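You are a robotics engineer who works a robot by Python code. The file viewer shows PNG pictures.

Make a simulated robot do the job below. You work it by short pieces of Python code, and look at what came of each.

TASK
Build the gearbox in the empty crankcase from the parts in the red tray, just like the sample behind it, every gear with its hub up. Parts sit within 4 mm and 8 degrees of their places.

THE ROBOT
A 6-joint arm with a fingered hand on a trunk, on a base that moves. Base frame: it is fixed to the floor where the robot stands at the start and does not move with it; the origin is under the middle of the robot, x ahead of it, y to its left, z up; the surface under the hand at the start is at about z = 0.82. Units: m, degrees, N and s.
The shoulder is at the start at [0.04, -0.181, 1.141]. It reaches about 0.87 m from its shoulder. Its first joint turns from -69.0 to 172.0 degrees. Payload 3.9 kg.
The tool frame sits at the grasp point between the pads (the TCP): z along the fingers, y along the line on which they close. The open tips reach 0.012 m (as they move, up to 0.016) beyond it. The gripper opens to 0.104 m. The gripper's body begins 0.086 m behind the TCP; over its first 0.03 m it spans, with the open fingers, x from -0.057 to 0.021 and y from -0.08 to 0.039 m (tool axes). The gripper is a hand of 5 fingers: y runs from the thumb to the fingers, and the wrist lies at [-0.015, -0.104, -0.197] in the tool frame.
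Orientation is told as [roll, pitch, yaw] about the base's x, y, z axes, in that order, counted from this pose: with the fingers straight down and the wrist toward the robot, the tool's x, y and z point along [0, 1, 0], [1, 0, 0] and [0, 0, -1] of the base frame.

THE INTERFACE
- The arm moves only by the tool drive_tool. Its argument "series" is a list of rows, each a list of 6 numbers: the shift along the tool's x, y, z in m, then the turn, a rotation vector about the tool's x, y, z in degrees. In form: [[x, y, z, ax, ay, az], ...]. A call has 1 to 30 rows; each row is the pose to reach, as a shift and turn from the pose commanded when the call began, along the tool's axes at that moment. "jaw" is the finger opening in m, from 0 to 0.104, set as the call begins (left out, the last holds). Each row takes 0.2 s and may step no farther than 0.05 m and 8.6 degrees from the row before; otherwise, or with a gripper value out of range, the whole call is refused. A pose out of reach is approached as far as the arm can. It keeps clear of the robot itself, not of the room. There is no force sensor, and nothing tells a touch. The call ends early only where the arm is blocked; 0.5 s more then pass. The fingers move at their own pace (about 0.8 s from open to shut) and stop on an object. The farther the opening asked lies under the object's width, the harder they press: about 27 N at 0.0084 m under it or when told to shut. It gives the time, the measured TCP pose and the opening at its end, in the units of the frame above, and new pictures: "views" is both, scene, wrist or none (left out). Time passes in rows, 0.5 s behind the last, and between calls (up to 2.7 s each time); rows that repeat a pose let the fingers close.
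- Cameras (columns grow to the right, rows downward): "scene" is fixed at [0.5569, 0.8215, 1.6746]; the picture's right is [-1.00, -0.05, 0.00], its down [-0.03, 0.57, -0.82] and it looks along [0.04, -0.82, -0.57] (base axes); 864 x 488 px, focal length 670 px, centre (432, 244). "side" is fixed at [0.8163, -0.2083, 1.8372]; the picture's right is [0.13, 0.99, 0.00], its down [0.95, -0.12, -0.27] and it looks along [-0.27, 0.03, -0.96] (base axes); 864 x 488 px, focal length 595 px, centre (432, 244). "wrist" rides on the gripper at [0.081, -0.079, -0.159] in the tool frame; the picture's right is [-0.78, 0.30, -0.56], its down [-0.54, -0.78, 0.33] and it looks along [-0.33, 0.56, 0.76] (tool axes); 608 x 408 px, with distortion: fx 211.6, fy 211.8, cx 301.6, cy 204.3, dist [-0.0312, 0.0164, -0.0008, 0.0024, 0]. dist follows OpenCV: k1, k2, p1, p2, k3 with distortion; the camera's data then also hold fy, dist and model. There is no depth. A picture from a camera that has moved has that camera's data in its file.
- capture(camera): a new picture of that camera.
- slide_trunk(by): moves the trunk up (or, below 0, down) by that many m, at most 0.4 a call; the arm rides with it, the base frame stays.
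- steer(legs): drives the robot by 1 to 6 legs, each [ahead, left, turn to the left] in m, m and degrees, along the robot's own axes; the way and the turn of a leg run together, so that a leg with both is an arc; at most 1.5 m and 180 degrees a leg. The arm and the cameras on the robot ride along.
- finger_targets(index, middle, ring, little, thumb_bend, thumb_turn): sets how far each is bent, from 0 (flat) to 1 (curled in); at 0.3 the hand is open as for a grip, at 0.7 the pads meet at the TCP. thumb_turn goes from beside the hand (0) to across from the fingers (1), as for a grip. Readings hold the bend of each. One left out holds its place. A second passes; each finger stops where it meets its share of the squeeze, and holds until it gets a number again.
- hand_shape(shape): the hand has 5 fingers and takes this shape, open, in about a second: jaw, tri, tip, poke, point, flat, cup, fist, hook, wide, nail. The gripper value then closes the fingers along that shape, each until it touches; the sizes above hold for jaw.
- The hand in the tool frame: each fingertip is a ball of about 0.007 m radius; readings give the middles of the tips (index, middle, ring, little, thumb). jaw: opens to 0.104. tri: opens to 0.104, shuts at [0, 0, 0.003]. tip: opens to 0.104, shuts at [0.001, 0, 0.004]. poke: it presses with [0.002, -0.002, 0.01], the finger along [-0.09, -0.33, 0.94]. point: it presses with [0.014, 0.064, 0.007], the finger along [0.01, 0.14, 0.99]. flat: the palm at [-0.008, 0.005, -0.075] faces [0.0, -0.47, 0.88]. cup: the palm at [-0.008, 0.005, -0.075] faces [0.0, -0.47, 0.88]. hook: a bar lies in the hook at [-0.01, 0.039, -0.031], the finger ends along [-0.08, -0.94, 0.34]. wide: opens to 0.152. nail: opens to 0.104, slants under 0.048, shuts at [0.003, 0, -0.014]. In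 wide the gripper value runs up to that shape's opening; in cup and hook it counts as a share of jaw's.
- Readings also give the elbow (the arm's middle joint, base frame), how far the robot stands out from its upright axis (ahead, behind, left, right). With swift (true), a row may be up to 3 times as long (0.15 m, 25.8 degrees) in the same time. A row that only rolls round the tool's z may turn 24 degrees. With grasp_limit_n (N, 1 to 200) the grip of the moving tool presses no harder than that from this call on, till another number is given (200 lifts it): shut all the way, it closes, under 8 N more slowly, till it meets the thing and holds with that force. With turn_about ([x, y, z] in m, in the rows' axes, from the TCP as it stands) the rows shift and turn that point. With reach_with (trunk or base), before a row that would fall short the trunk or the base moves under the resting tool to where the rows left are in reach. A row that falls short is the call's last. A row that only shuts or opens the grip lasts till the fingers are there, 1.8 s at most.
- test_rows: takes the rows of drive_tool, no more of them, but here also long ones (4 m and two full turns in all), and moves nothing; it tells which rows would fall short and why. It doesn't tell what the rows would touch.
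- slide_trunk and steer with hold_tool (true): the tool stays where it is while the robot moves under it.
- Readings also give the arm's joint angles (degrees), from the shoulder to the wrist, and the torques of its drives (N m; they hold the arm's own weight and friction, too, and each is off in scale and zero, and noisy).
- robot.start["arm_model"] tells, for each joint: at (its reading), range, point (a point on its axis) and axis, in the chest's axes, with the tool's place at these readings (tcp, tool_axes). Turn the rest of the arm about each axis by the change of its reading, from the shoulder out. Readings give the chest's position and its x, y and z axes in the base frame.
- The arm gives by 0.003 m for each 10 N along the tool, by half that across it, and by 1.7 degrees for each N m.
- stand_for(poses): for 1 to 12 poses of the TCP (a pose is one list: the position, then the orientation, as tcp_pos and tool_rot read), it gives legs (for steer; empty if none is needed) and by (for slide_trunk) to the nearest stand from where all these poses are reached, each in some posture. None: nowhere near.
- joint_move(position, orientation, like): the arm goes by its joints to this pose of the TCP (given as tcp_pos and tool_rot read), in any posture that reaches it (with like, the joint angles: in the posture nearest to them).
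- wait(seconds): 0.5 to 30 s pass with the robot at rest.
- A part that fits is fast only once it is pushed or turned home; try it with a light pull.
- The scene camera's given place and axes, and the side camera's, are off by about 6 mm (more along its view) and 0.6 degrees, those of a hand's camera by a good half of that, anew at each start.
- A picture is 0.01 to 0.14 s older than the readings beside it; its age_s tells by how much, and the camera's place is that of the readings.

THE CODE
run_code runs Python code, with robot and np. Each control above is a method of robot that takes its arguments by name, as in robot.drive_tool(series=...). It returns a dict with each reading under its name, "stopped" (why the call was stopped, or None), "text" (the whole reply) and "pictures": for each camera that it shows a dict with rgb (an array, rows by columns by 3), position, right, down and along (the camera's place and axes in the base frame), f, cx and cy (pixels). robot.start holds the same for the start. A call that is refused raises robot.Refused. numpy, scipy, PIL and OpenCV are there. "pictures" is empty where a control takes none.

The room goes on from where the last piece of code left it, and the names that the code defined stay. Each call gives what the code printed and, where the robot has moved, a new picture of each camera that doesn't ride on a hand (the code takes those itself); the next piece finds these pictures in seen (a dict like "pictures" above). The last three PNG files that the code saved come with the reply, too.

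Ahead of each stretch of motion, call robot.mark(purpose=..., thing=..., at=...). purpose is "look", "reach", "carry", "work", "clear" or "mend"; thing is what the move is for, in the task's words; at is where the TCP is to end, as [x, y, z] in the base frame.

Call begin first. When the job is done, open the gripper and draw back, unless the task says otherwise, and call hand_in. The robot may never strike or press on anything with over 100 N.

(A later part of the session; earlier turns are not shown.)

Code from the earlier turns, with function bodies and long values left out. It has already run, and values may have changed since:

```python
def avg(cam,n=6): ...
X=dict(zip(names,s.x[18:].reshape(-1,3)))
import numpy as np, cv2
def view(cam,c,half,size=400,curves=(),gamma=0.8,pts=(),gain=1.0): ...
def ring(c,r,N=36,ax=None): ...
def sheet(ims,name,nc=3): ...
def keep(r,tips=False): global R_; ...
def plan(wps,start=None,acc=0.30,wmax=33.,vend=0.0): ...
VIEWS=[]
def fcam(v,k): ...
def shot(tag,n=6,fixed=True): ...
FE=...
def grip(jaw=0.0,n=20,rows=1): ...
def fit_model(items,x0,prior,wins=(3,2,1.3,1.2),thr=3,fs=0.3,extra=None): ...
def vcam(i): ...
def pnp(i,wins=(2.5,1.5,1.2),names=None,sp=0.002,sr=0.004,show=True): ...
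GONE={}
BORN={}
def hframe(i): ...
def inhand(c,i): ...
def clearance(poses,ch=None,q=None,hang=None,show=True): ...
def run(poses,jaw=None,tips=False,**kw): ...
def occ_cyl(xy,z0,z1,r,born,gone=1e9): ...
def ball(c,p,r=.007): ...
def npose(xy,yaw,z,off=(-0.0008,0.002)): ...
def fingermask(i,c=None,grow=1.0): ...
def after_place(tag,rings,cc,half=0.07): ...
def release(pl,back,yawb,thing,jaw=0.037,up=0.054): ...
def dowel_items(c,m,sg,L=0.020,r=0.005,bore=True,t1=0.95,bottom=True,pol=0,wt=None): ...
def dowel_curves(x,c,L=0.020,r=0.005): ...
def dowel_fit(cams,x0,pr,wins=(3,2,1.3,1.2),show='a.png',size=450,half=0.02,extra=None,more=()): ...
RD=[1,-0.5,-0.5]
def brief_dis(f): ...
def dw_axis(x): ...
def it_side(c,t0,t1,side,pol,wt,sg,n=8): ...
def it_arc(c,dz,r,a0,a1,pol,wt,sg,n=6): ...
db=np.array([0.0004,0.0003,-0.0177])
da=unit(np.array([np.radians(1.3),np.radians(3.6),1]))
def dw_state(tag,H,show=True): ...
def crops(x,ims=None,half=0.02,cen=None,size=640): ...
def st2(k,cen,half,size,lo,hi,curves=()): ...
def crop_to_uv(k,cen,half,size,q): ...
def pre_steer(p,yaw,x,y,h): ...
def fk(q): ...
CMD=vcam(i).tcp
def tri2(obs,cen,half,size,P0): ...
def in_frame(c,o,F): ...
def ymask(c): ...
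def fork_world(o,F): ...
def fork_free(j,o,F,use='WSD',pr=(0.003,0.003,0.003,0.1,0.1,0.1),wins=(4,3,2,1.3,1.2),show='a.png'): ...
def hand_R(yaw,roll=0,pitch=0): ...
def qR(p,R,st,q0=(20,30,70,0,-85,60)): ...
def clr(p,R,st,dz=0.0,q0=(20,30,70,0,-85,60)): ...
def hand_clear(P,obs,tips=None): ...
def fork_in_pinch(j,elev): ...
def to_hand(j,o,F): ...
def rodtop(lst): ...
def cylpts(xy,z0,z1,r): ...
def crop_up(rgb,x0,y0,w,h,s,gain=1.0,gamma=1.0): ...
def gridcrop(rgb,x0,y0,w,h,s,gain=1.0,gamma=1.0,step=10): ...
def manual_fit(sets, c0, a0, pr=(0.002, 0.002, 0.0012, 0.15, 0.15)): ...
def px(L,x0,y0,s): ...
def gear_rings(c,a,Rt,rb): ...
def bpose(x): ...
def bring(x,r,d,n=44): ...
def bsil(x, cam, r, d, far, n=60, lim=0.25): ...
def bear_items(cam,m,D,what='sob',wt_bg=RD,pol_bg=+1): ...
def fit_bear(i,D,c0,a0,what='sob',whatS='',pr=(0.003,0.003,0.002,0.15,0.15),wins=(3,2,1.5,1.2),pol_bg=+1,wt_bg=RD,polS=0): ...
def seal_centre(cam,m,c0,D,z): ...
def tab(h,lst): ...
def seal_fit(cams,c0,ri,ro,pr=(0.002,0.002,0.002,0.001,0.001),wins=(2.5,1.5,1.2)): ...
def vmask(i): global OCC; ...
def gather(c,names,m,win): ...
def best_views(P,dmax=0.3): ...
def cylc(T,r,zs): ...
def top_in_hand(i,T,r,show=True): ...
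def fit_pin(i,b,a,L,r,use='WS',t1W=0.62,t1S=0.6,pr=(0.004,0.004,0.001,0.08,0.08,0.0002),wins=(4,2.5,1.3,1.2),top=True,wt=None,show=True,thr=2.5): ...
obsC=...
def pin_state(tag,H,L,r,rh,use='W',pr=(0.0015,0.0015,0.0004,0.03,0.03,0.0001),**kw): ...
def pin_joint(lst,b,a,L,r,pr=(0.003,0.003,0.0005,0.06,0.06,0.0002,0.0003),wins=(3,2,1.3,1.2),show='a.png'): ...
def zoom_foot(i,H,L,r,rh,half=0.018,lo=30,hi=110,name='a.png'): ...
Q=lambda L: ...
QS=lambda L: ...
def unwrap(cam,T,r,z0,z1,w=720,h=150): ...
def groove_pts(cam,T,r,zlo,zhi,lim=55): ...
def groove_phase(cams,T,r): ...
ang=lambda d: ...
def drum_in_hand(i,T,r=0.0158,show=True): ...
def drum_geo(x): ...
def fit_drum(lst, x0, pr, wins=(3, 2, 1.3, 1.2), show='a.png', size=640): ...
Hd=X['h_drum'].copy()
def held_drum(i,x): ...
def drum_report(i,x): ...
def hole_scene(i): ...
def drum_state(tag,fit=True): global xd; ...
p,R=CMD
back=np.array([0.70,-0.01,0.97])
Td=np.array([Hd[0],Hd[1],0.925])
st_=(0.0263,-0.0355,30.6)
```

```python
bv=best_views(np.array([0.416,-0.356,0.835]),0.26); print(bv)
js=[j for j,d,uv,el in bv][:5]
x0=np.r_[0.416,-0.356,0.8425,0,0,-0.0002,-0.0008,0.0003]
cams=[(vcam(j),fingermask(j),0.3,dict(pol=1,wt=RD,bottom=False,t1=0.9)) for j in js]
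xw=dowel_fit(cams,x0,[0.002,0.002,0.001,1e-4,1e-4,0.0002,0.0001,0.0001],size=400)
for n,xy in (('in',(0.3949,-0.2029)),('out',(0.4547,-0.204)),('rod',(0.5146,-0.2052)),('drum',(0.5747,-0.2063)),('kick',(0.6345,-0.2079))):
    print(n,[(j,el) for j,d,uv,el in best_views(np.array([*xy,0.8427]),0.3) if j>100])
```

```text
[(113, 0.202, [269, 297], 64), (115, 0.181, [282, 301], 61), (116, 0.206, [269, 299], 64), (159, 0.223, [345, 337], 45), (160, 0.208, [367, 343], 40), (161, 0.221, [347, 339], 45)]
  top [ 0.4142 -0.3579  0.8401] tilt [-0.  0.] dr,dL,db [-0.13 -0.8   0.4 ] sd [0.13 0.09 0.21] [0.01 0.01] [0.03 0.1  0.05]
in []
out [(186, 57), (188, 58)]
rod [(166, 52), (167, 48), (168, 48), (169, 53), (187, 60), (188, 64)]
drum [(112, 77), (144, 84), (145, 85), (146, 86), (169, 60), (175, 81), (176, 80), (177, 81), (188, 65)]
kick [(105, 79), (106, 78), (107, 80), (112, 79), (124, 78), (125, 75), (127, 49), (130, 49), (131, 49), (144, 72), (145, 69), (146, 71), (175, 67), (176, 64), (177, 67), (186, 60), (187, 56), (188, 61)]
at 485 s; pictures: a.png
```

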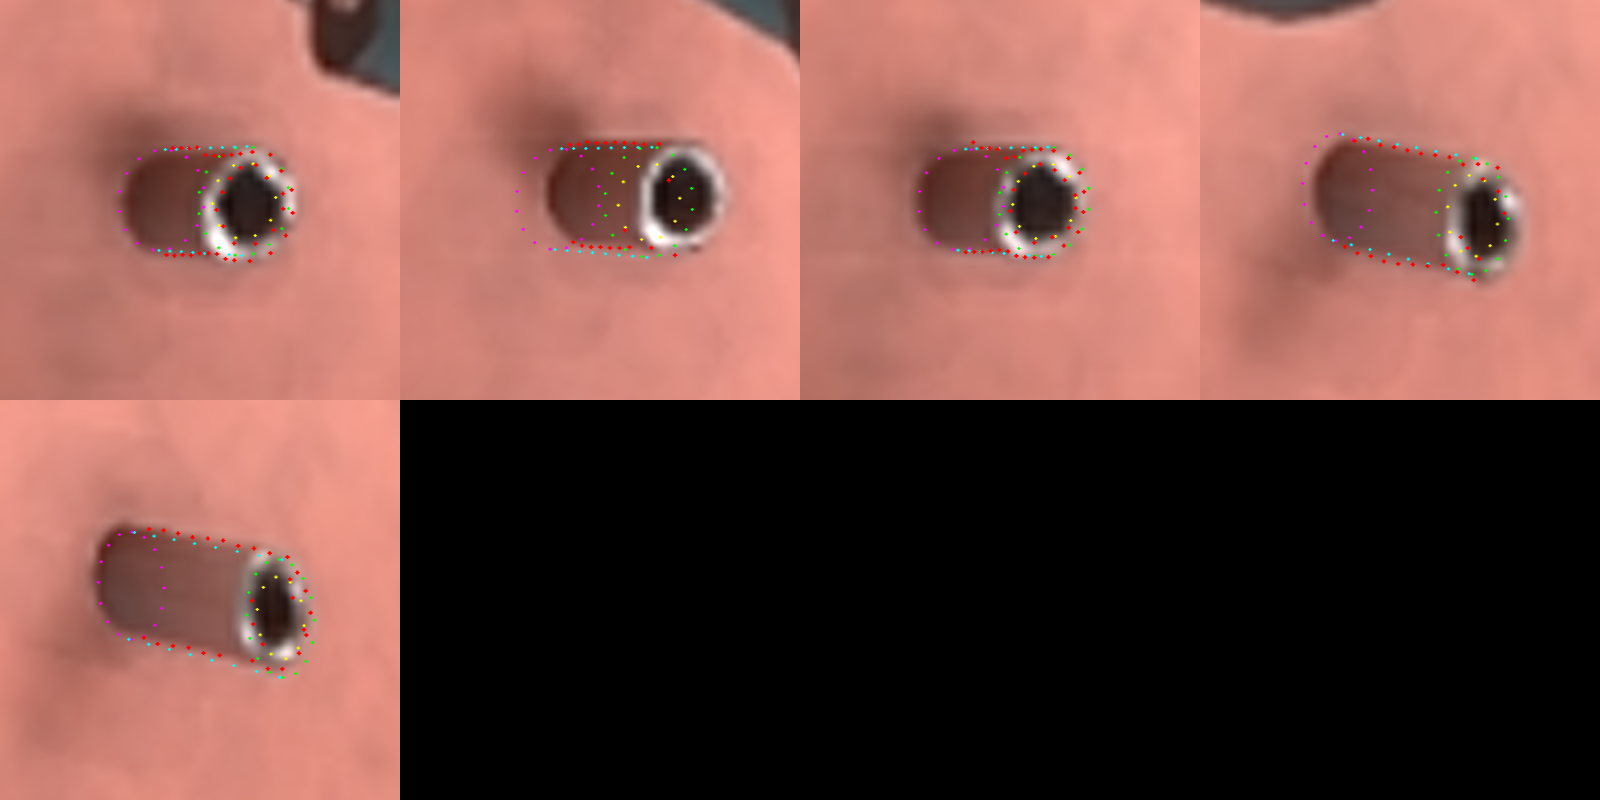

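```python
vS=VIEWS[193]; vS['S']=avg('scene',10); vS['D']=avg('side',10)
def holder_fit(xy,r0,js,use_fixed=('S',)):
    it=[(vcam(j),fingermask(j),lambda x,c: bring([x[0],x[1],x[2],0,0],x[3],0,32),+1,None,0.25) for j in js]
    it+=[(fcam(vS,k),None,lambda x,c: bring([x[0],x[1],x[2],0,0],x[4],0,24),+1,None,0.3) for k in use_fixed]
    x,sd,st,E=fit_model(it,[*xy,0.8427,r0,r0],[0.002,0.002,0.001,0.001,0.001],wins=(2.5,1.5,1.2),thr=3); print(np.round(x,5),np.round(sd*1000,2),st); return x
hk=holder_fit((0.6345,-0.2079),0.0065,(175,176,177,186,188),('S','D'))
hr=holder_fit((0.5146,-0.2052),0.0045,(166,167,168,169,188),('S','D'))
hd=holder_fit((0.5747,-0.2063),0.0065,(),('S','D'))
cams=[(fcam(vS,k),None,0.3,dict(pol=1,wt=RD,bottom=False,t1=0.9)) for k in ('S','D')]
xw=dowel_fit(cams,x0,[0.002,0.002,0.0002,1e-4,1e-4,0.0003,0.0001,0.0001],size=400)
```

```text
[ 0.6344 -0.2077  0.8409  0.0063  0.006 ] [0.06 0.04 0.14 0.02 0.09] [(32, 0.2), (32, 0.17), (32, 0.23), (32, 0.16), (32, 0.16), (24, 0.18), (24, 0.14)]
[ 0.5144 -0.2053  0.841   0.0043  0.004 ] [0.08 0.07 0.13 0.02 0.1 ] [(32, 0.3), (32, 0.14), (32, 0.22), (32, 0.15), (32, 0.14), (24, 0.21), (24, 0.14)]
[ 0.5744 -0.2063  0.837   0.0065  0.006 ] [0.13 0.15 0.23 1.   0.09] [(24, 0.11), (24, 0.11)]
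  top [ 0.4144 -0.357   0.8425] tilt [ 0. -0.] dr,dL,db [-0.45 -0.8   0.08] sd [0.12 0.13 0.16] [0.01 0.01] [0.09 0.1  0.09]
at 485 s; pictures: a.png
```

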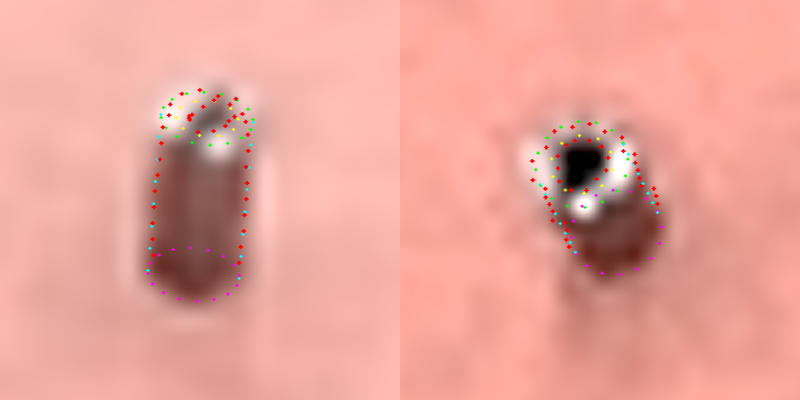

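```python
for n,x_,r_ in (('hold_k',hk,0.0063),('hold_r',hr,0.0043),('hold_d',np.r_[hd[:2],0.8373],0.0063)):
    X[n]=np.array(x_[:3]); FE[n]=[(r_,+1,None,None)]; BORN[n]=189
X['dw1']=np.array([0.4146,-0.3571,0.8425])
robot.mark(purpose='reach',thing='second dowel',at=[0.4146,-0.357,0.841])
r=keep(robot.hand_shape(shape='tip')); print(r['stopped'],R_['fingertips'])
yaw=-84
pp=npose(X['dw1'],yaw,0.860,off=(-0.0004,0.0007))
P=plan([(np.array([0.625,-0.20,0.93]),-28,0.22,0.05),(np.array([0.50,-0.33,0.874]),-68,0.2,0.04),(np.array([pp[0]+0.012,pp[1]+0.002,0.862]),yaw+2,0.1,0.008),(pp+[0,0.001,0],yaw,0.07)],acc=0.35)
clearance(P)
for k in range(len(P)-8,len(P)): clearance(P[:k])
for p,R in P: print(np.round(p,3),end=' ')
print(hand_clear(P,np.vstack([obsC,cylpts(Hd[:2],0.87,0.925,0.016)])))
brief_dis(run)
```

```text
t 485.9 tcp [0.6993, -0.0109, 0.9691] [0.1, -0.3, 36.1] w 0.0988 stop None q [32.8, 15.4, 85.5, 18.9, -81.0, -6.2] base [0.0263, -0.0355, 30.6] chest z 1.3085
None [[-0.0001, 0.0586, 0.0033], [-0.0089, -0.0042, -0.0425], [-0.025, -0.0074, -0.0547], [-0.0356, -0.0083, -0.0613], [0.0001, -0.0599, 0.0016]]
rows 22 err 0.0 qmin [ -39.   16.   86.   -5. -105.   -4.] qmax [ 32.  52. 125.  18. -81. 142.] qend [ -39.   52.  125.   16. -105.  142.] near {}
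rows 14 err 0.0 qmin [ -7.  16.  86.  -5. -98.  -4.] qmax [ 32.  34. 111.  18. -81.  85.] qend [ -7.  34. 111.  -3. -98.  85.] near {}
rows 15 err 0.0 qmin [ -12.   16.   86.   -5. -100.   -4.] qmax [ 32.  37. 112.  18. -81.  94.] qend [ -12.   37.  112.   -1. -100.   94.] near {}
rows 16 err 0.0 qmin [ -17.   16.   86.   -5. -102.   -4.] qmax [ 32.  40. 114.  18. -81. 103.] qend [ -17.   40.  114.    2. -102.  103.] near {}
rows 17 err 0.0 qmin [ -22.   16.   86.   -5. -103.   -4.] qmax [ 32.  44. 116.  18. -81. 113.] qend [ -22.   44.  116.    6. -103.  113.] near {}
rows 18 err 0.0 qmin [ -27.   16.   86.   -5. -104.   -4.] qmax [ 32.  46. 118.  18. -81. 121.] qend [ -27.   46.  118.    9. -104.  121.] near {}
rows 19 err 0.0 qmin [ -30.   16.   86.   -5. -104.   -4.] qmax [ 32.  48. 120.  18. -81. 127.] qend [ -30.   48.  120.   11. -104.  127.] near {}
rows 20 err 0.0 qmin [ -34.   16.   86.   -5. -105.   -4.] qmax [ 32.  50. 122.  18. -81. 134.] qend [ -34.   50.  122.   14. -105.  134.] near {}
rows 21 err 0.0 qmin [ -38.   16.   86.   -5. -105.   -4.] qmax [ 32.  52. 124.  18. -81. 140.] qend [ -38.   52.  124.   16. -105.  140.] near {}
[ 0.697 -0.018  0.968] [ 0.69  -0.035  0.965] [ 0.683 -0.054  0.961] [ 0.675 -0.073  0.957] [ 0.668 -0.092  0.953] [ 0.66  -0.111  0.949] [ 0.653 -0.13   0.945] [ 0.645 -0.148  0.941] [ 0.637 -0.167  0.937] [ 0.628 -0.187  0.932] [ 0.615 -0.206  0.926] [ 0.6   -0.226  0.919] [ 0.58  -0.247  0.91 ] [ 0.56  -0.267  0.901] [ 0.541 -0.288  0.892] [ 0.521 -0.308  0.883] [ 0.497 -0.326  0.875] [ 0.475 -0.338  0.87 ] [ 0.457 -0.345  0.867] [ 0.439 -0.351  0.864] [ 0.422 -0.356  0.861] [ 0.414 -0.357  0.86 ] [(0.03, 0), (0.025, 0), (0.03, 0), (0.041, 0), (0.058, 0), (0.052, 0), (0.054, 0), (0.066, 0), (0.084, 0), (0.106, 0), (0.13, 6), (0.151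, 6), (0.176, 6), (0.202, 4), (0.222, 8), (0.242, 8), (0.265, 8), (0.284, 8), (0.3, 8), (0.315, 8), (0.328, 8), (0.334, 8)]
## run (poses, jaw=None, tips=False, **kw)
PATHS .append CMD list + NULL poses C1 chest_of + NULL R_ C1 qof + NULL R_ C1 len + NULL VIEWS C1 ('start', 'poses', 'chest', 'q0', 'view') bconst_key_map:5 C1 ; _run + NULL poses, jaw tips btuple:3 bmap:0 kw dict_merge call_function_ex return_value
at 486 s; pictures: scene, side
```

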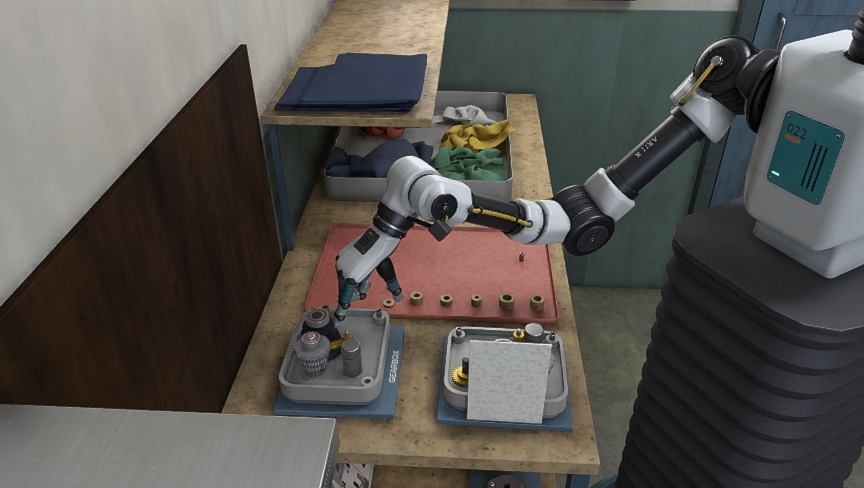

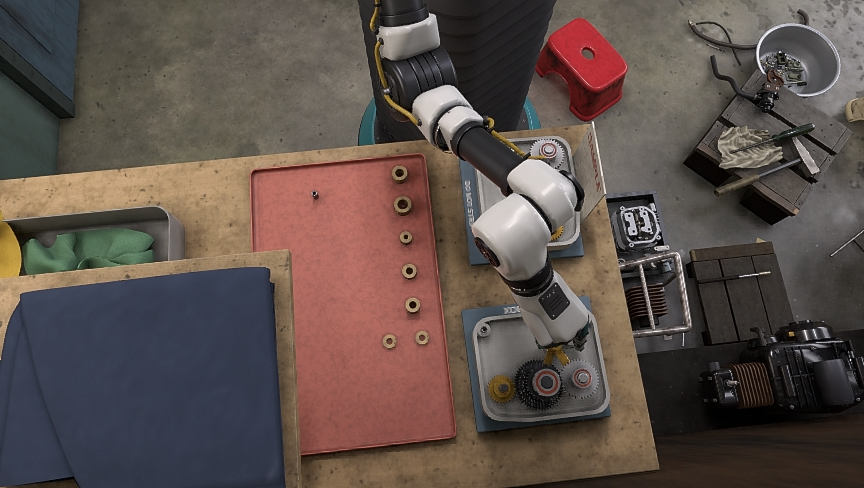

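```python
from scipy.spatial.transform import Rotation as Rot
def rows_from(P):
    p0,R0=CMD
    return [[*map(float,R0.T@(p-p0)),*map(float,np.degrees(Rot.from_matrix(R0.T@R).as_rotvec()))] for p,R in P]
r=robot.test_rows(series=rows_from(P+[(np.array([pp[0],pp[1],0.841]),P[-1][1])])); print(r['text'][:600])
```

```text
every row is in reach
fingertips at the last pose, as now bent (base frame): [[0.42, -0.417, 0.838], [0.405, -0.356, 0.884], [0.388, -0.355, 0.896], [0.377, -0.355, 0.903], [0.408, -0.301, 0.839]]
at 486 s; pictures: scene, side
```

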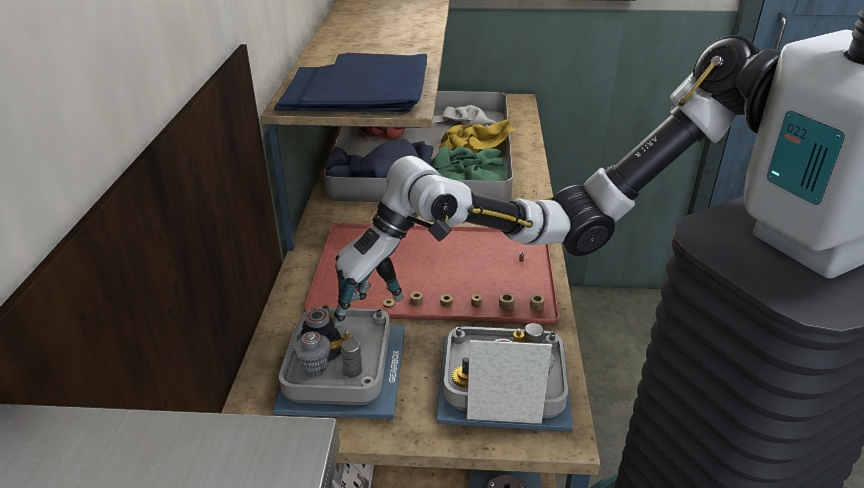

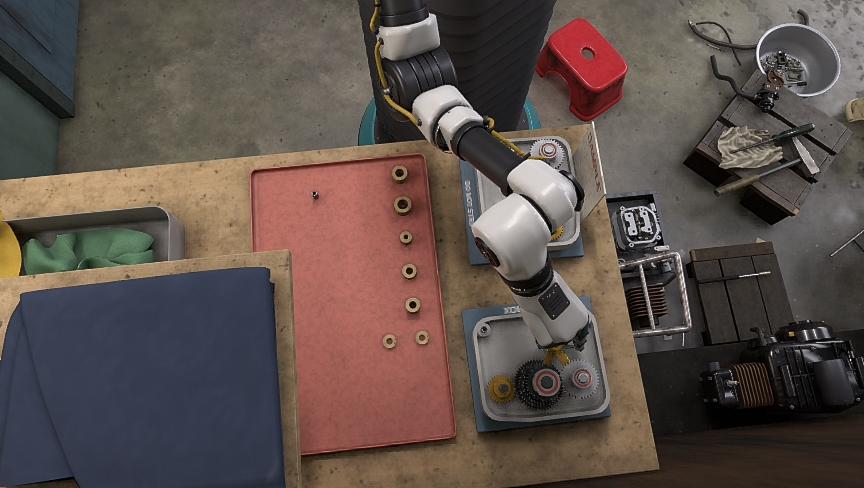

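```python
run(P,jaw=0.024,tips=True,grasp_limit_n=5)
def dowel_here(tag,show='a.png'):
    v=shot(tag,8); i=len(VIEWS)-1; pnp(i); pt,RH=hframe(i)
    x=dowel_fit([(vcam(i),fingermask(i),0.3,dict(pol=1,wt=RD,bottom=False,t1=0.8))],np.r_[X['dw1'],0,0,-0.0002,-0.0008,0.0003],[0.003,0.003,0.00003,1e-4,1e-4,0.0002,0.0001,0.0001],wins=(4,2.5,1.3,1.2),show=None)
    cc=x[:3]; print('  real',np.round(pt,4),'-cmd',np.round((pt-CMD[0])*1000,1),'vs X',np.round((cc-X['dw1'])*1000,2),'in hand',np.round(RH.T@(cc-pt)*1000,2),'tips',np.round(np.array(v['tips'])[[0,4]]*1000,1).tolist())
    sheet([view(k,cc-[0,0,0.004],0.03,500,dowel_curves(x,k),gain=1.2) for k in (vcam(i),fcam(v,'S'),fcam(v,'D'))],show,3)
    return i,cc
i,cc=dowel_here('pre_dw1')
```

```text
t 491.4 tcp [0.4143, -0.3588, 0.8586] [0.1, 0.3, -83.7] w 0.0264 stop None q [-39.8, 53.6, 125.4, 17.7, -104.5, 143.3] base [0.0263, -0.0355, 30.6] chest z 1.3083
bend [0.61, 0.93, 0.95, 0.96, 0.6, 1.0] tips [[0.0017, 0.0192, 0.0045], [-0.0092, -0.0046, -0.0476], [-0.025, -0.0074, -0.0547], [-0.0363, -0.0094, -0.0608], [0.0001, -0.0197, 0.0033]]
  off cmd mm [ 0.4 -2.2 -1.4] deg [ 0.31 -0.07  0.3 ]
  view 194 pre_dw1 settled [ 0.412  -0.3597  0.8587] [  0.04   0.46 -83.83] off cmd mm [-1.9 -3.2 -1.3]
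  pnp 194 mm [0. 0. 0.] deg [0. 0. 0.] sd [2. 2. 2.] {}
  top [ 0.4122 -0.359   0.8425] tilt [-0.  0.] dr,dL,db [-0.59 -0.8   0.42] sd [0.11 0.12 0.03] [0.01 0.01] [0.08 0.1  0.09]
  real [ 0.412  -0.3597  0.8587] -cmd [-1.9 -3.2 -1.3] vs X [-2.41 -1.87  0.  ] in hand [ -0.6    0.25 -16.2 ] tips [[1.7, 19.2, 4.5], [0.1, -19.7, 3.3]]
at 491 s; pictures: scene, side, a.png
```

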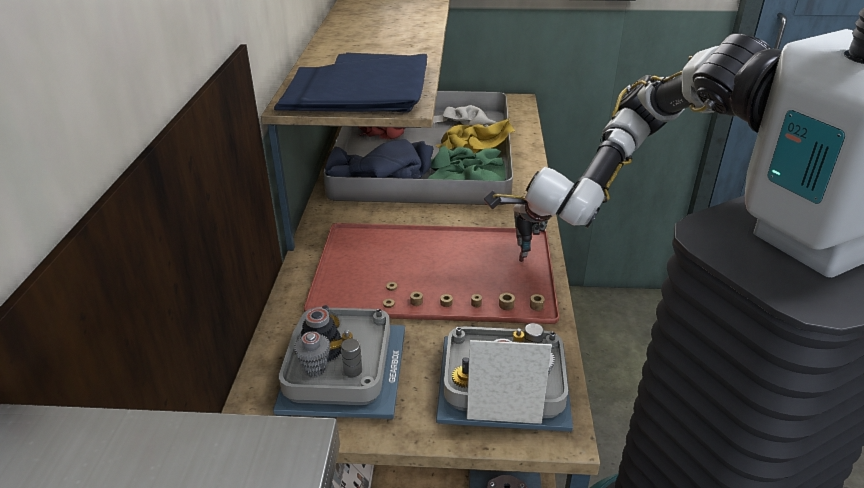

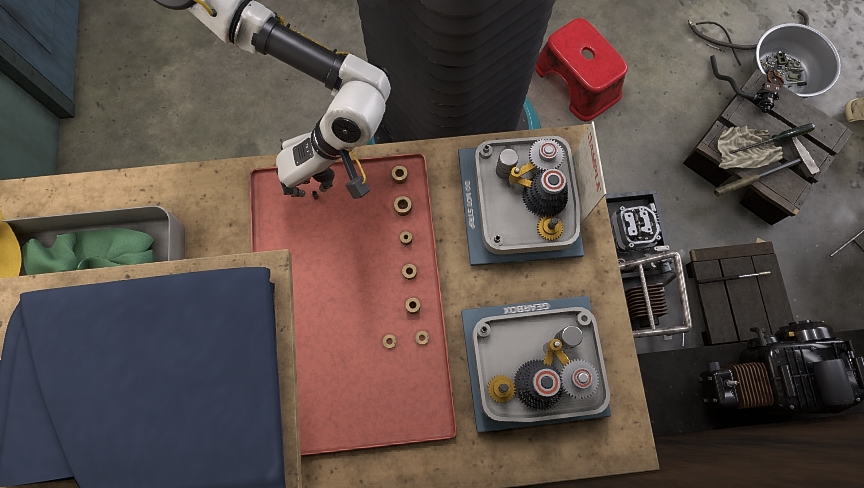

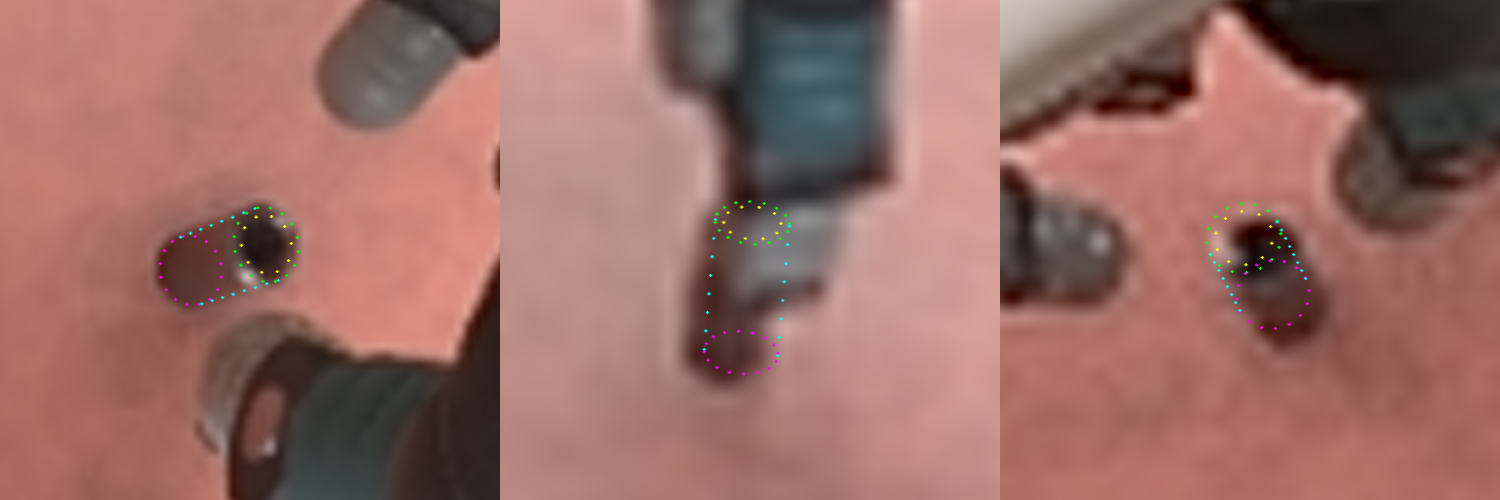

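```python
brief_dis(dowel_items); brief_dis(ball)
def ball_arc(cam,c,r,dirv,span,n=12):
    w=c-cam.pos; w=w/np.linalg.norm(w); e1=np.asarray(dirv,float); e1=e1-(e1@w)*w; e1/=np.linalg.norm(e1); e2=np.cross(w,e1)
    t=np.radians(np.linspace(-span,span,n))[:,None]; O=np.cos(t)*e1+np.sin(t)*e2
    return c+r*O,-np.sin(t)*e1+np.cos(t)*e2,O
def tips_view(i,name='a.png'):
    v=VIEWS[i]; pt,R=vcam(i).tcp; tp=np.array(v['tips'])[[0,4]]@R.T+pt
    sheet([view(k,tp.mean(0),0.032,500,[ball_arc(k,t,0.007,[0,0,-1.0],180,24)[0] for t in tp]+[ring(X['dw1'],0.0048,12),ring(X['dw1']-[0,0,0.0195],0.0048,12)],gain=1.25) for k in (vcam(i),fcam(v,'S'),fcam(v,'D'))],name,3)
v=VIEWS[i]; v['S']=avg('scene',12); v['D']=avg('side',12)
v['d']=np.r_[X['dw1']-cc,0,0,0]
print(hframe(i)[0]); tips_view(i)
```

```text
## dowel_items (c, m, sg, L=0.02, r=0.005, bore=True, t1=0.95, bottom=True, pol=0, wt=None)
make_cell make_cell make_cell make_cell make_cell <code object <lambda> at 0x7f757426c630, file "cod make_function =>T; <code object <lambda> at 0x7f757426c430, file "cod make_function =>A; blist:0 =>it; it .append c, m A L T r t1 btuple:5 <code object <lambda> at 0x7f7574234030, file "cod make_function set_function_attribute pol, wt sg btuple:6 C1 ; it .append c, m A T r btuple:3 <code object <lambda> at 0x7f7574585200, file "cod make_function set_function_attribute pol, wt sg btuple:6 C1 ; bottom to_bool pop_jump_if_false it .append c, m A L T r btuple:4 <code object <lambda> at 0x7f7574234170, file "cod make_function set_function_attribute pol, wt sg btuple:6 C1 ; bore to_bool pop_jump_if_false it .append c, m A T btuple:2 <code object <lambda> at 0x7f75744116b0, file "cod make_function set_function_attribute 1 None sg btuple:6 C1 ; it return_value
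## ball (c, p, r=0.007)
unit + NULL np .cross p, c .pos - blist:0 (0, 0, 1.0) list_extend C2 C1 =>e1; unit + NULL np .cross p, c .pos - e1 C2 C1 =>e2; np .linspace 0 2 np .pi * 20 False ('endpoint',) C4 None None bslice:2 None btuple:2 [] =>a, p; r np .cos a C1 e1 * np .sin a C1 e2 * + * + return_value
[ 0.4144 -0.3579  0.8587]
at 491 s; pictures: a.png
```

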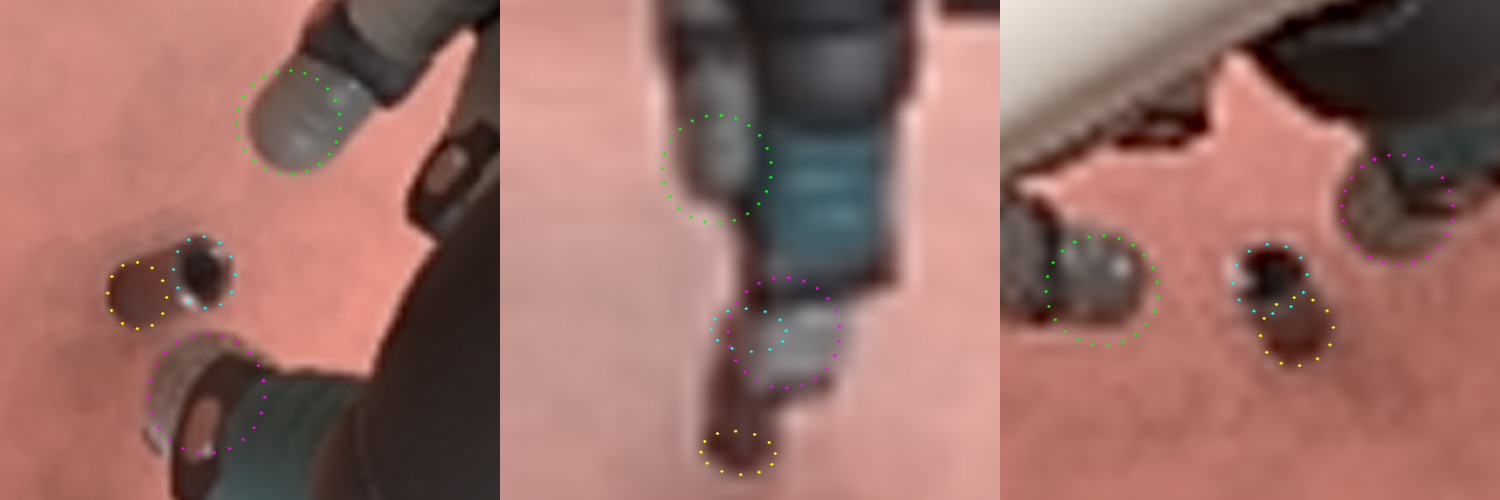

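```python
p,R=CMD
run(plan([(np.array([p[0],p[1]-0.0002,0.8418]),R,0.05)],acc=0.2))
i,cc=dowel_here('at_dw1',show='b.png')
v=VIEWS[i]; v['S']=avg('scene',12); v['D']=avg('side',12)
v['d']=np.r_[X['dw1']-cc,0,0,0]; print(hframe(i)[0]); tips_view(i)
```

```text
t 492.3 tcp [0.4142, -0.3562, 0.8406] [0.0, 0.3, -83.8] w 0.0264 stop None q [-35.4, 44.8, 120.9, 10.2, -104.9, 135.3] base [0.0263, -0.0355, 30.6] chest z 1.3083
  off cmd mm [ 0.3  0.6 -1.2] deg [0.3  0.03 0.2 ]
  view 195 at_dw1 settled [ 0.4135 -0.3575  0.8394] [ -0.03   0.55 -83.9 ] off cmd mm [-0.5 -0.7 -2.4]
  pnp 195 mm [0. 0. 0.] deg [0. 0. 0.] sd [2. 2. 2.] {}
  top [ 0.4137 -0.358   0.8425] tilt [-0.  0.] dr,dL,db [-0.49 -0.8   0.5 ] sd [0.12 0.12 0.03] [0.01 0.01] [0.08 0.1  0.08]
  real [ 0.4135 -0.3575  0.8394] -cmd [-0.5 -0.7 -2.4] vs X [-0.92 -0.86  0.  ] in hand [0.44 0.16 3.14] tips [[1.7, 19.2, 4.5], [0.1, -19.7, 3.3]]
[ 0.4144 -0.3567  0.8394]
at 492 s; pictures: scene, side, b.png, a.png
```

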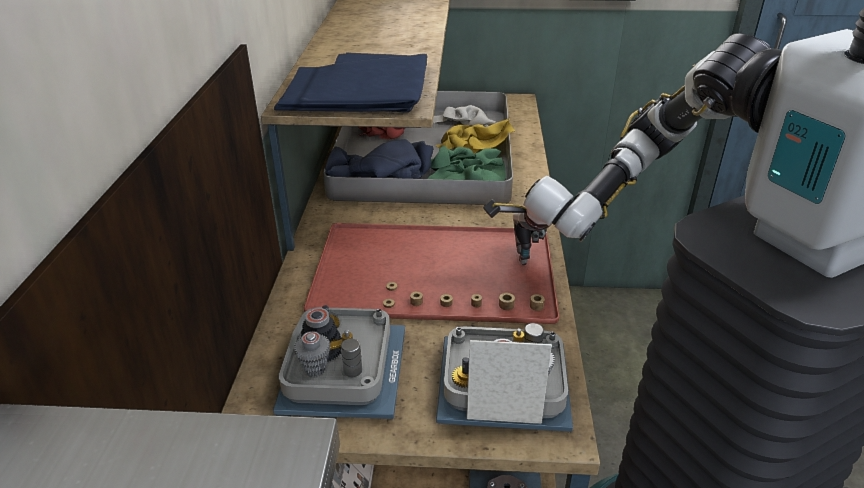

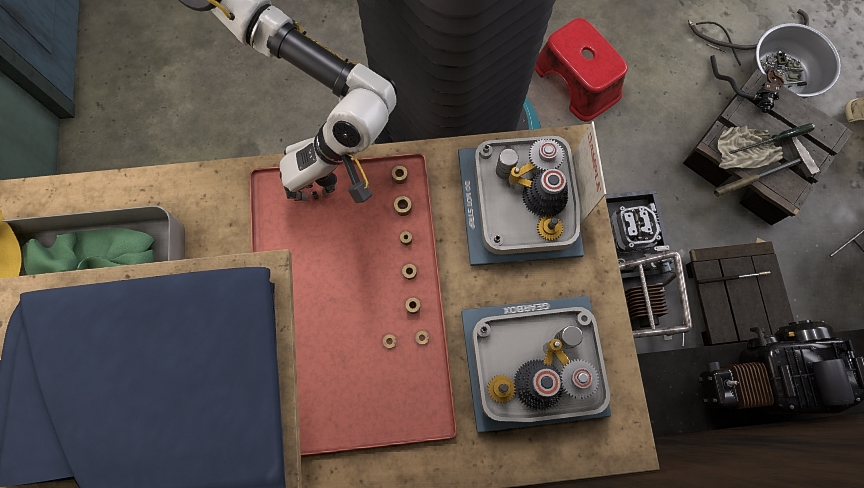

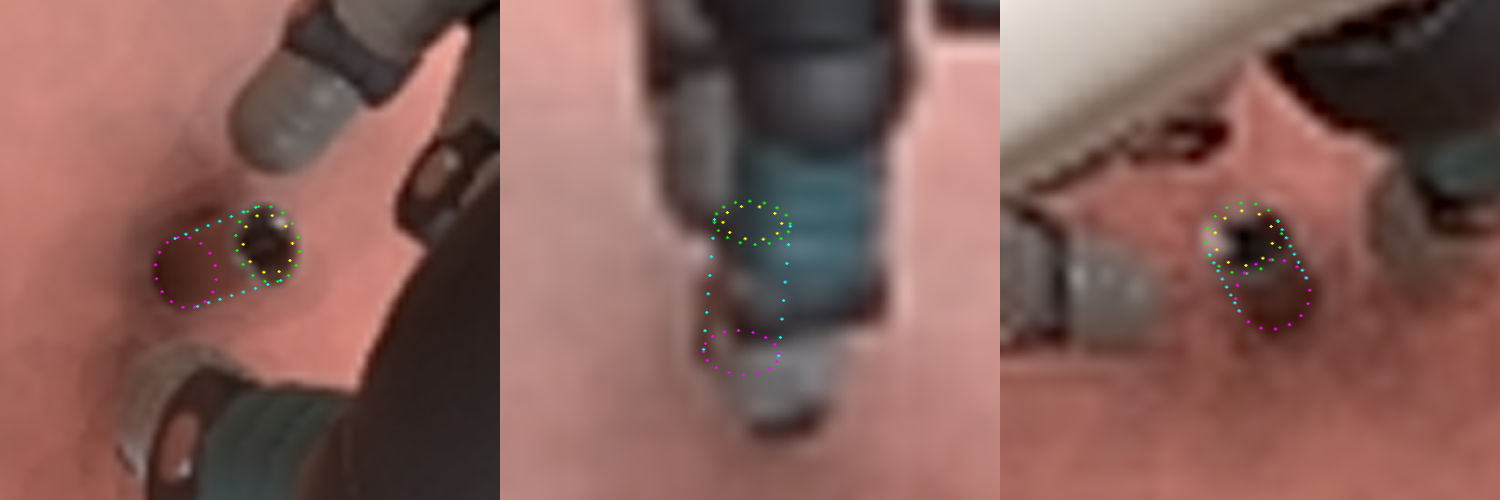

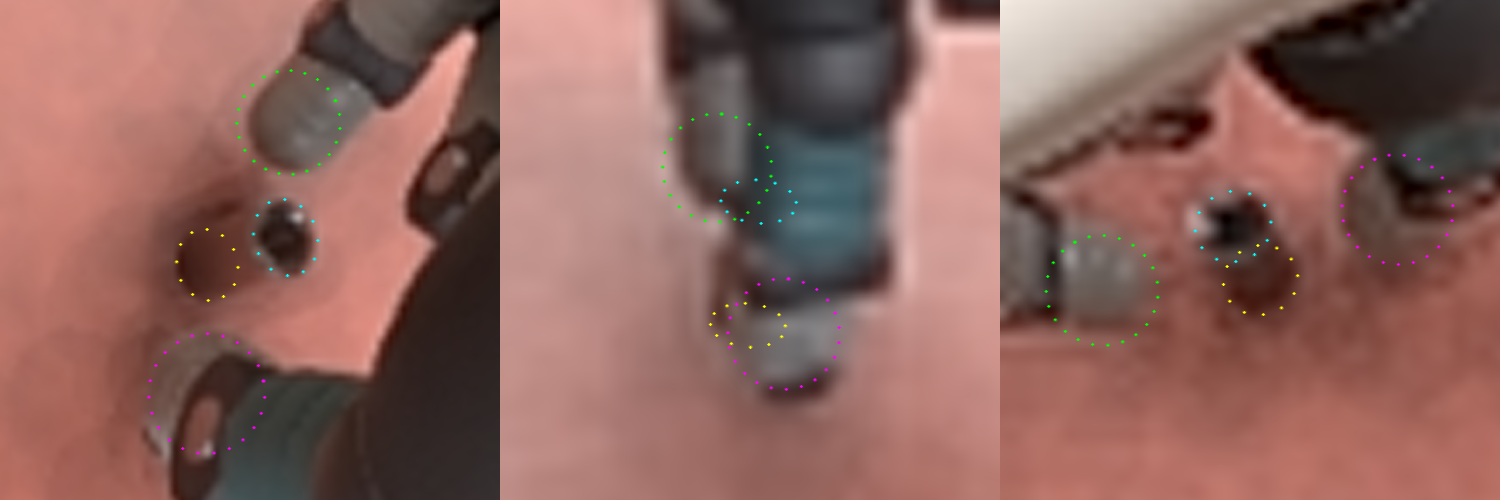

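```python
import inspect
r=grip(0.0,5,rows=2)
i,cc=dowel_here('dw1 pinched')
print(i,cc,R_['opening'] if 'opening' in R_ else list(R_.keys()))
```

```text
t 494.2 tcp [0.4142, -0.3562, 0.8409] [0.1, 0.3, -83.7] w 0.0058 stop None q [-35.5, 44.8, 121.0, 10.1, -104.8, 135.4] base [0.0263, -0.0355, 30.6] chest z 1.3083
bend [0.67, 0.96, 0.99, 1.0, 0.69, 1.0] tips [[0.0003, 0.0103, 0.0046], [-0.0088, -0.0038, -0.0518], [-0.0247, -0.0074, -0.0613], [-0.0371, -0.0086, -0.066], [-0.0006, -0.0099, 0.003]]
  view 196 dw1 pinched settled [ 0.4134 -0.3576  0.8396] [  0.03   0.53 -83.87] off cmd mm [-0.5 -0.8 -2.2]
  pnp 196 mm [0. 0. 0.] deg [0. 0. 0.] sd [2. 2. 2.] {}
  top [ 0.4133 -0.3573  0.8425] tilt [-0.  0.] dr,dL,db [-0.38 -0.8   0.35] sd [0.21 0.45 0.03] [0.01 0.01] [0.19 0.1  0.1 ]
  real [ 0.4134 -0.3576  0.8396] -cmd [-0.5 -0.8 -2.2] vs X [-1.33 -0.23  0.  ] in hand [-0.3  -0.12  2.89] tips [[0.3, 10.3, 4.6], [-0.6, -9.9, 3.0]]
196 [ 0.4133 -0.3573  0.8425] ['stopped', 'text', 't', 'tcp_pos', 'tool_rot', 'grip_width', 'shape', 'bend', 'fingertips', 'joint angles', 'joint torques', 'elbow', "joints allow a turn about the tool's z of", 'trunk travel left (down, up)', 'robot x, y, heading', 'stands out', 'chest position', 'chest axes', 'pictures']
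at 494 s; pictures: scene, side, a.png
```

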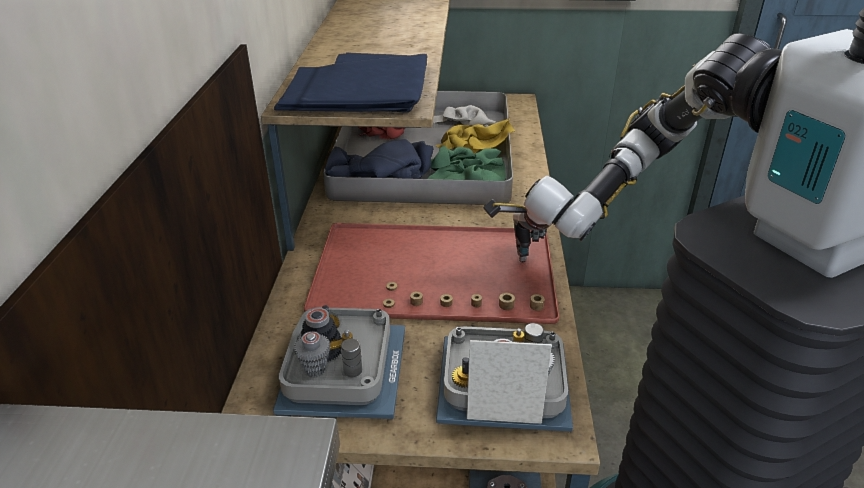

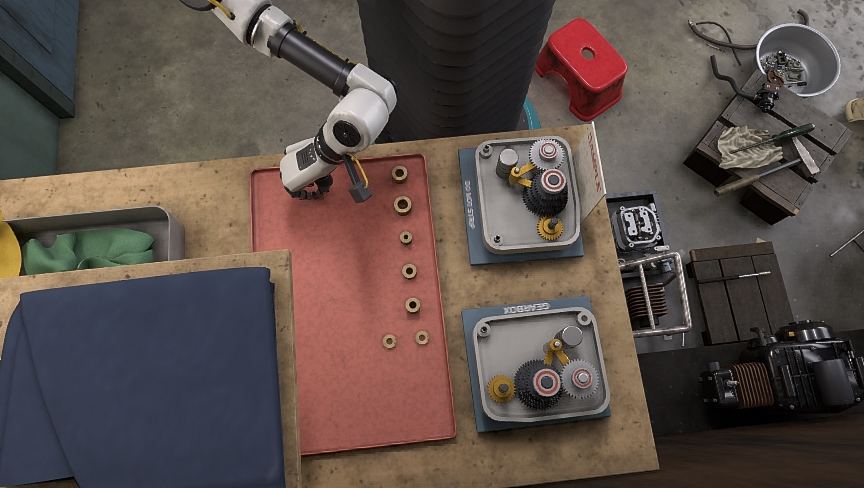

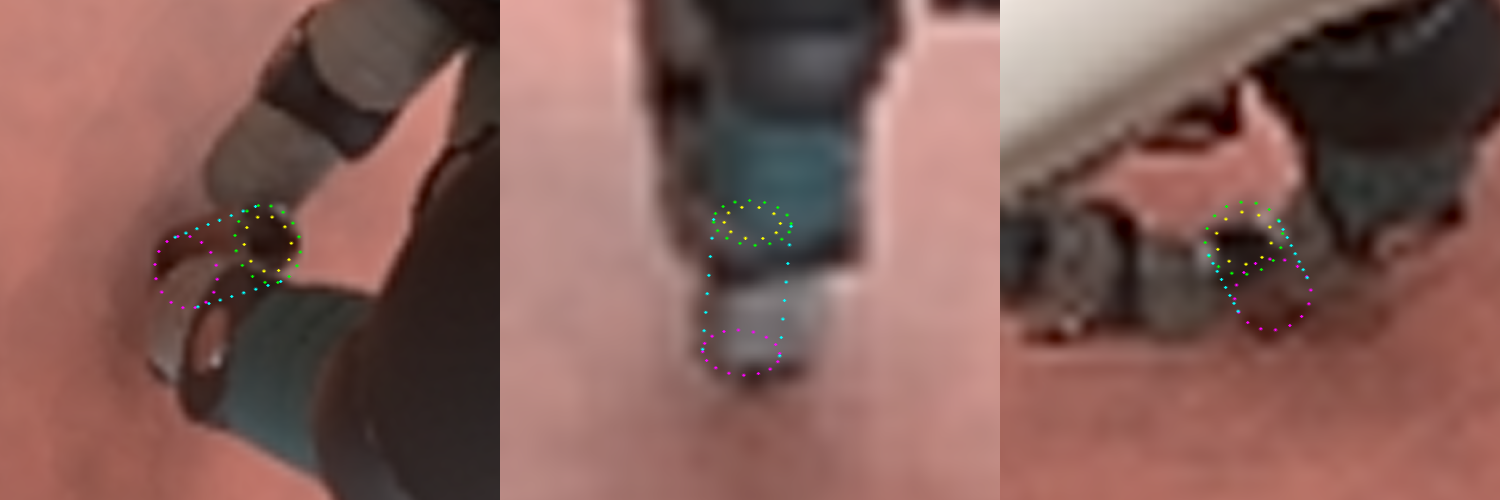

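```python
p,R=CMD
P=plan([(p+[0,0,0.02],R,0.05,0.008),([0.46,-0.345,0.872],-76,0.10)],acc=0.25)
print(len(P)); print(robot.test_rows(series=rows_from(P))['text'][:400]); print(clearance(P))
print(X['h_dB'],X['h_dA'],db,da)
```

```text
6
every row is in reach
fingertips at the last pose, as now bent (base frame): [[0.464, -0.356, 0.868], [0.45, -0.345, 0.925], [0.434, -0.346, 0.933], [0.423, -0.348, 0.939], [0.458, -0.337, 0.869]]
rows 6 err 0.0 qmin [ -37.   46.  120.   11. -106.  127.] qmax [ -29.   51.  124.   15. -105.  139.] qend [ -29.   49.  120.   12. -105.  127.] near {'table': (0.038, 0, 3)}
[ -29.3848   48.7112  120.1398   12.1871 -105.2292  127.0011]
[0.6977 0.0643 0.8791] [ 0.6956 -0.0995  0.879 ] [ 0.0004  0.0003 -0.0177] [0.0226 0.0627 0.9978]
at 494 s; pictures: scene, side
```

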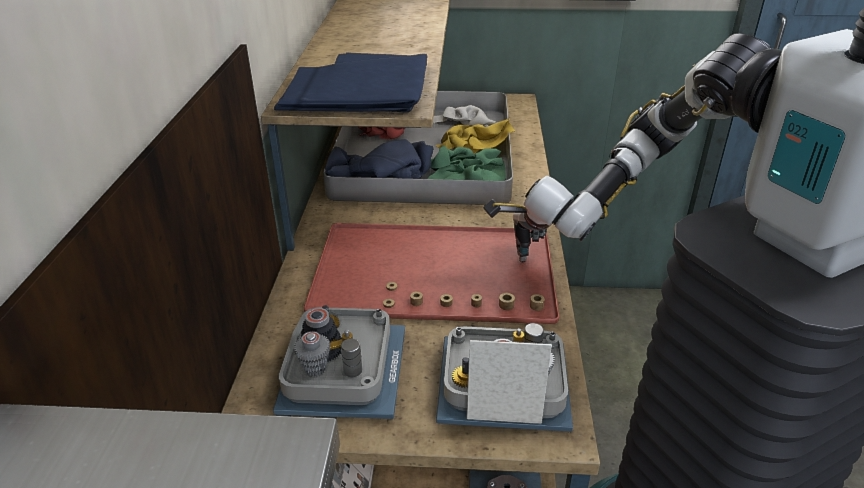

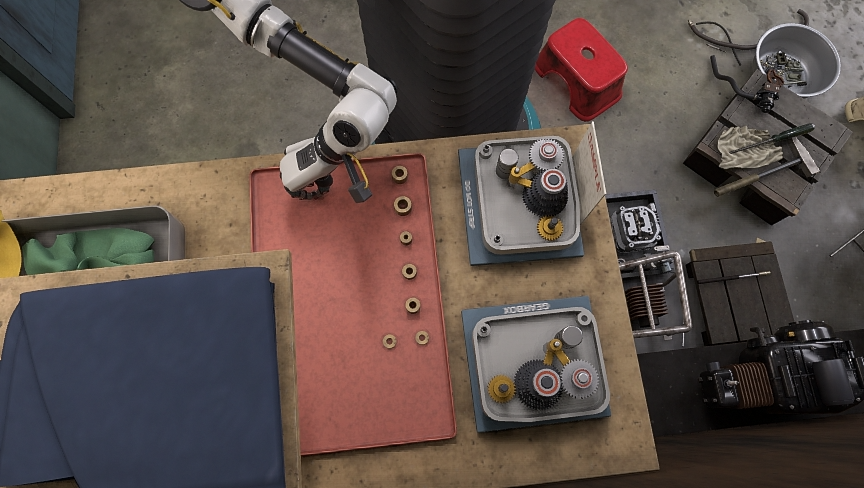

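```python
robot.mark(purpose='carry',thing='second dowel',at=[0.6977,0.0643,0.887])
r=run(P,tips=True)
v=shot('dw1 lifted',12); i=len(VIEWS)-1; GONE['dw1']=i
pnp(i)
print(i)
x0=np.r_[0.0,0.0,0.003,0,0,-0.0002,-0.0008,0.0003]
c=inhand(vcam(i),i)
pt,RH=hframe(i)
sheet([view(c,np.array([0,0,-0.007]),0.022,600,dowel_curves(x0,c),gain=1.3),view(fcam(v,'S'),pt-[0,0,0.007],0.03,600,[],gain=1.2),view(fcam(v,'D'),pt-[0,0,0.007],0.03,600,[],gain=1.2)],'a.png',3)
```

```text
t 496.0 tcp [0.4602, -0.3457, 0.8737] [0.0, 0.3, -76.0] w 0.0059 stop None q [-30.6, 50.5, 121.5, 13.8, -105.2, 129.1] base [0.0263, -0.0355, 30.6] chest z 1.3083
bend [0.67, 0.99, 1.0, 1.0, 0.69, 1.0] tips [[0.0003, 0.0103, 0.0046], [-0.0092, -0.002, -0.0566], [-0.0244, -0.0059, -0.0635], [-0.0371, -0.0056, -0.069], [-0.0006, -0.0099, 0.003]]
  off cmd mm [ 0.2 -0.7  1.7] deg [0.29 0.07 0.  ]
  view 197 dw1 lifted settled [ 0.4597 -0.347   0.872 ] [ -0.03   0.41 -76.15] off cmd mm [-0.3 -2.  -0. ]
  pnp 197 mm [ 0.99  2.78 -1.91] deg [-0.05  0.02  0.  ] sd [0.55 0.37 1.18] {'hold_r': (32, 0.11)}
197
at 496 s; pictures: scene, side, a.png
```

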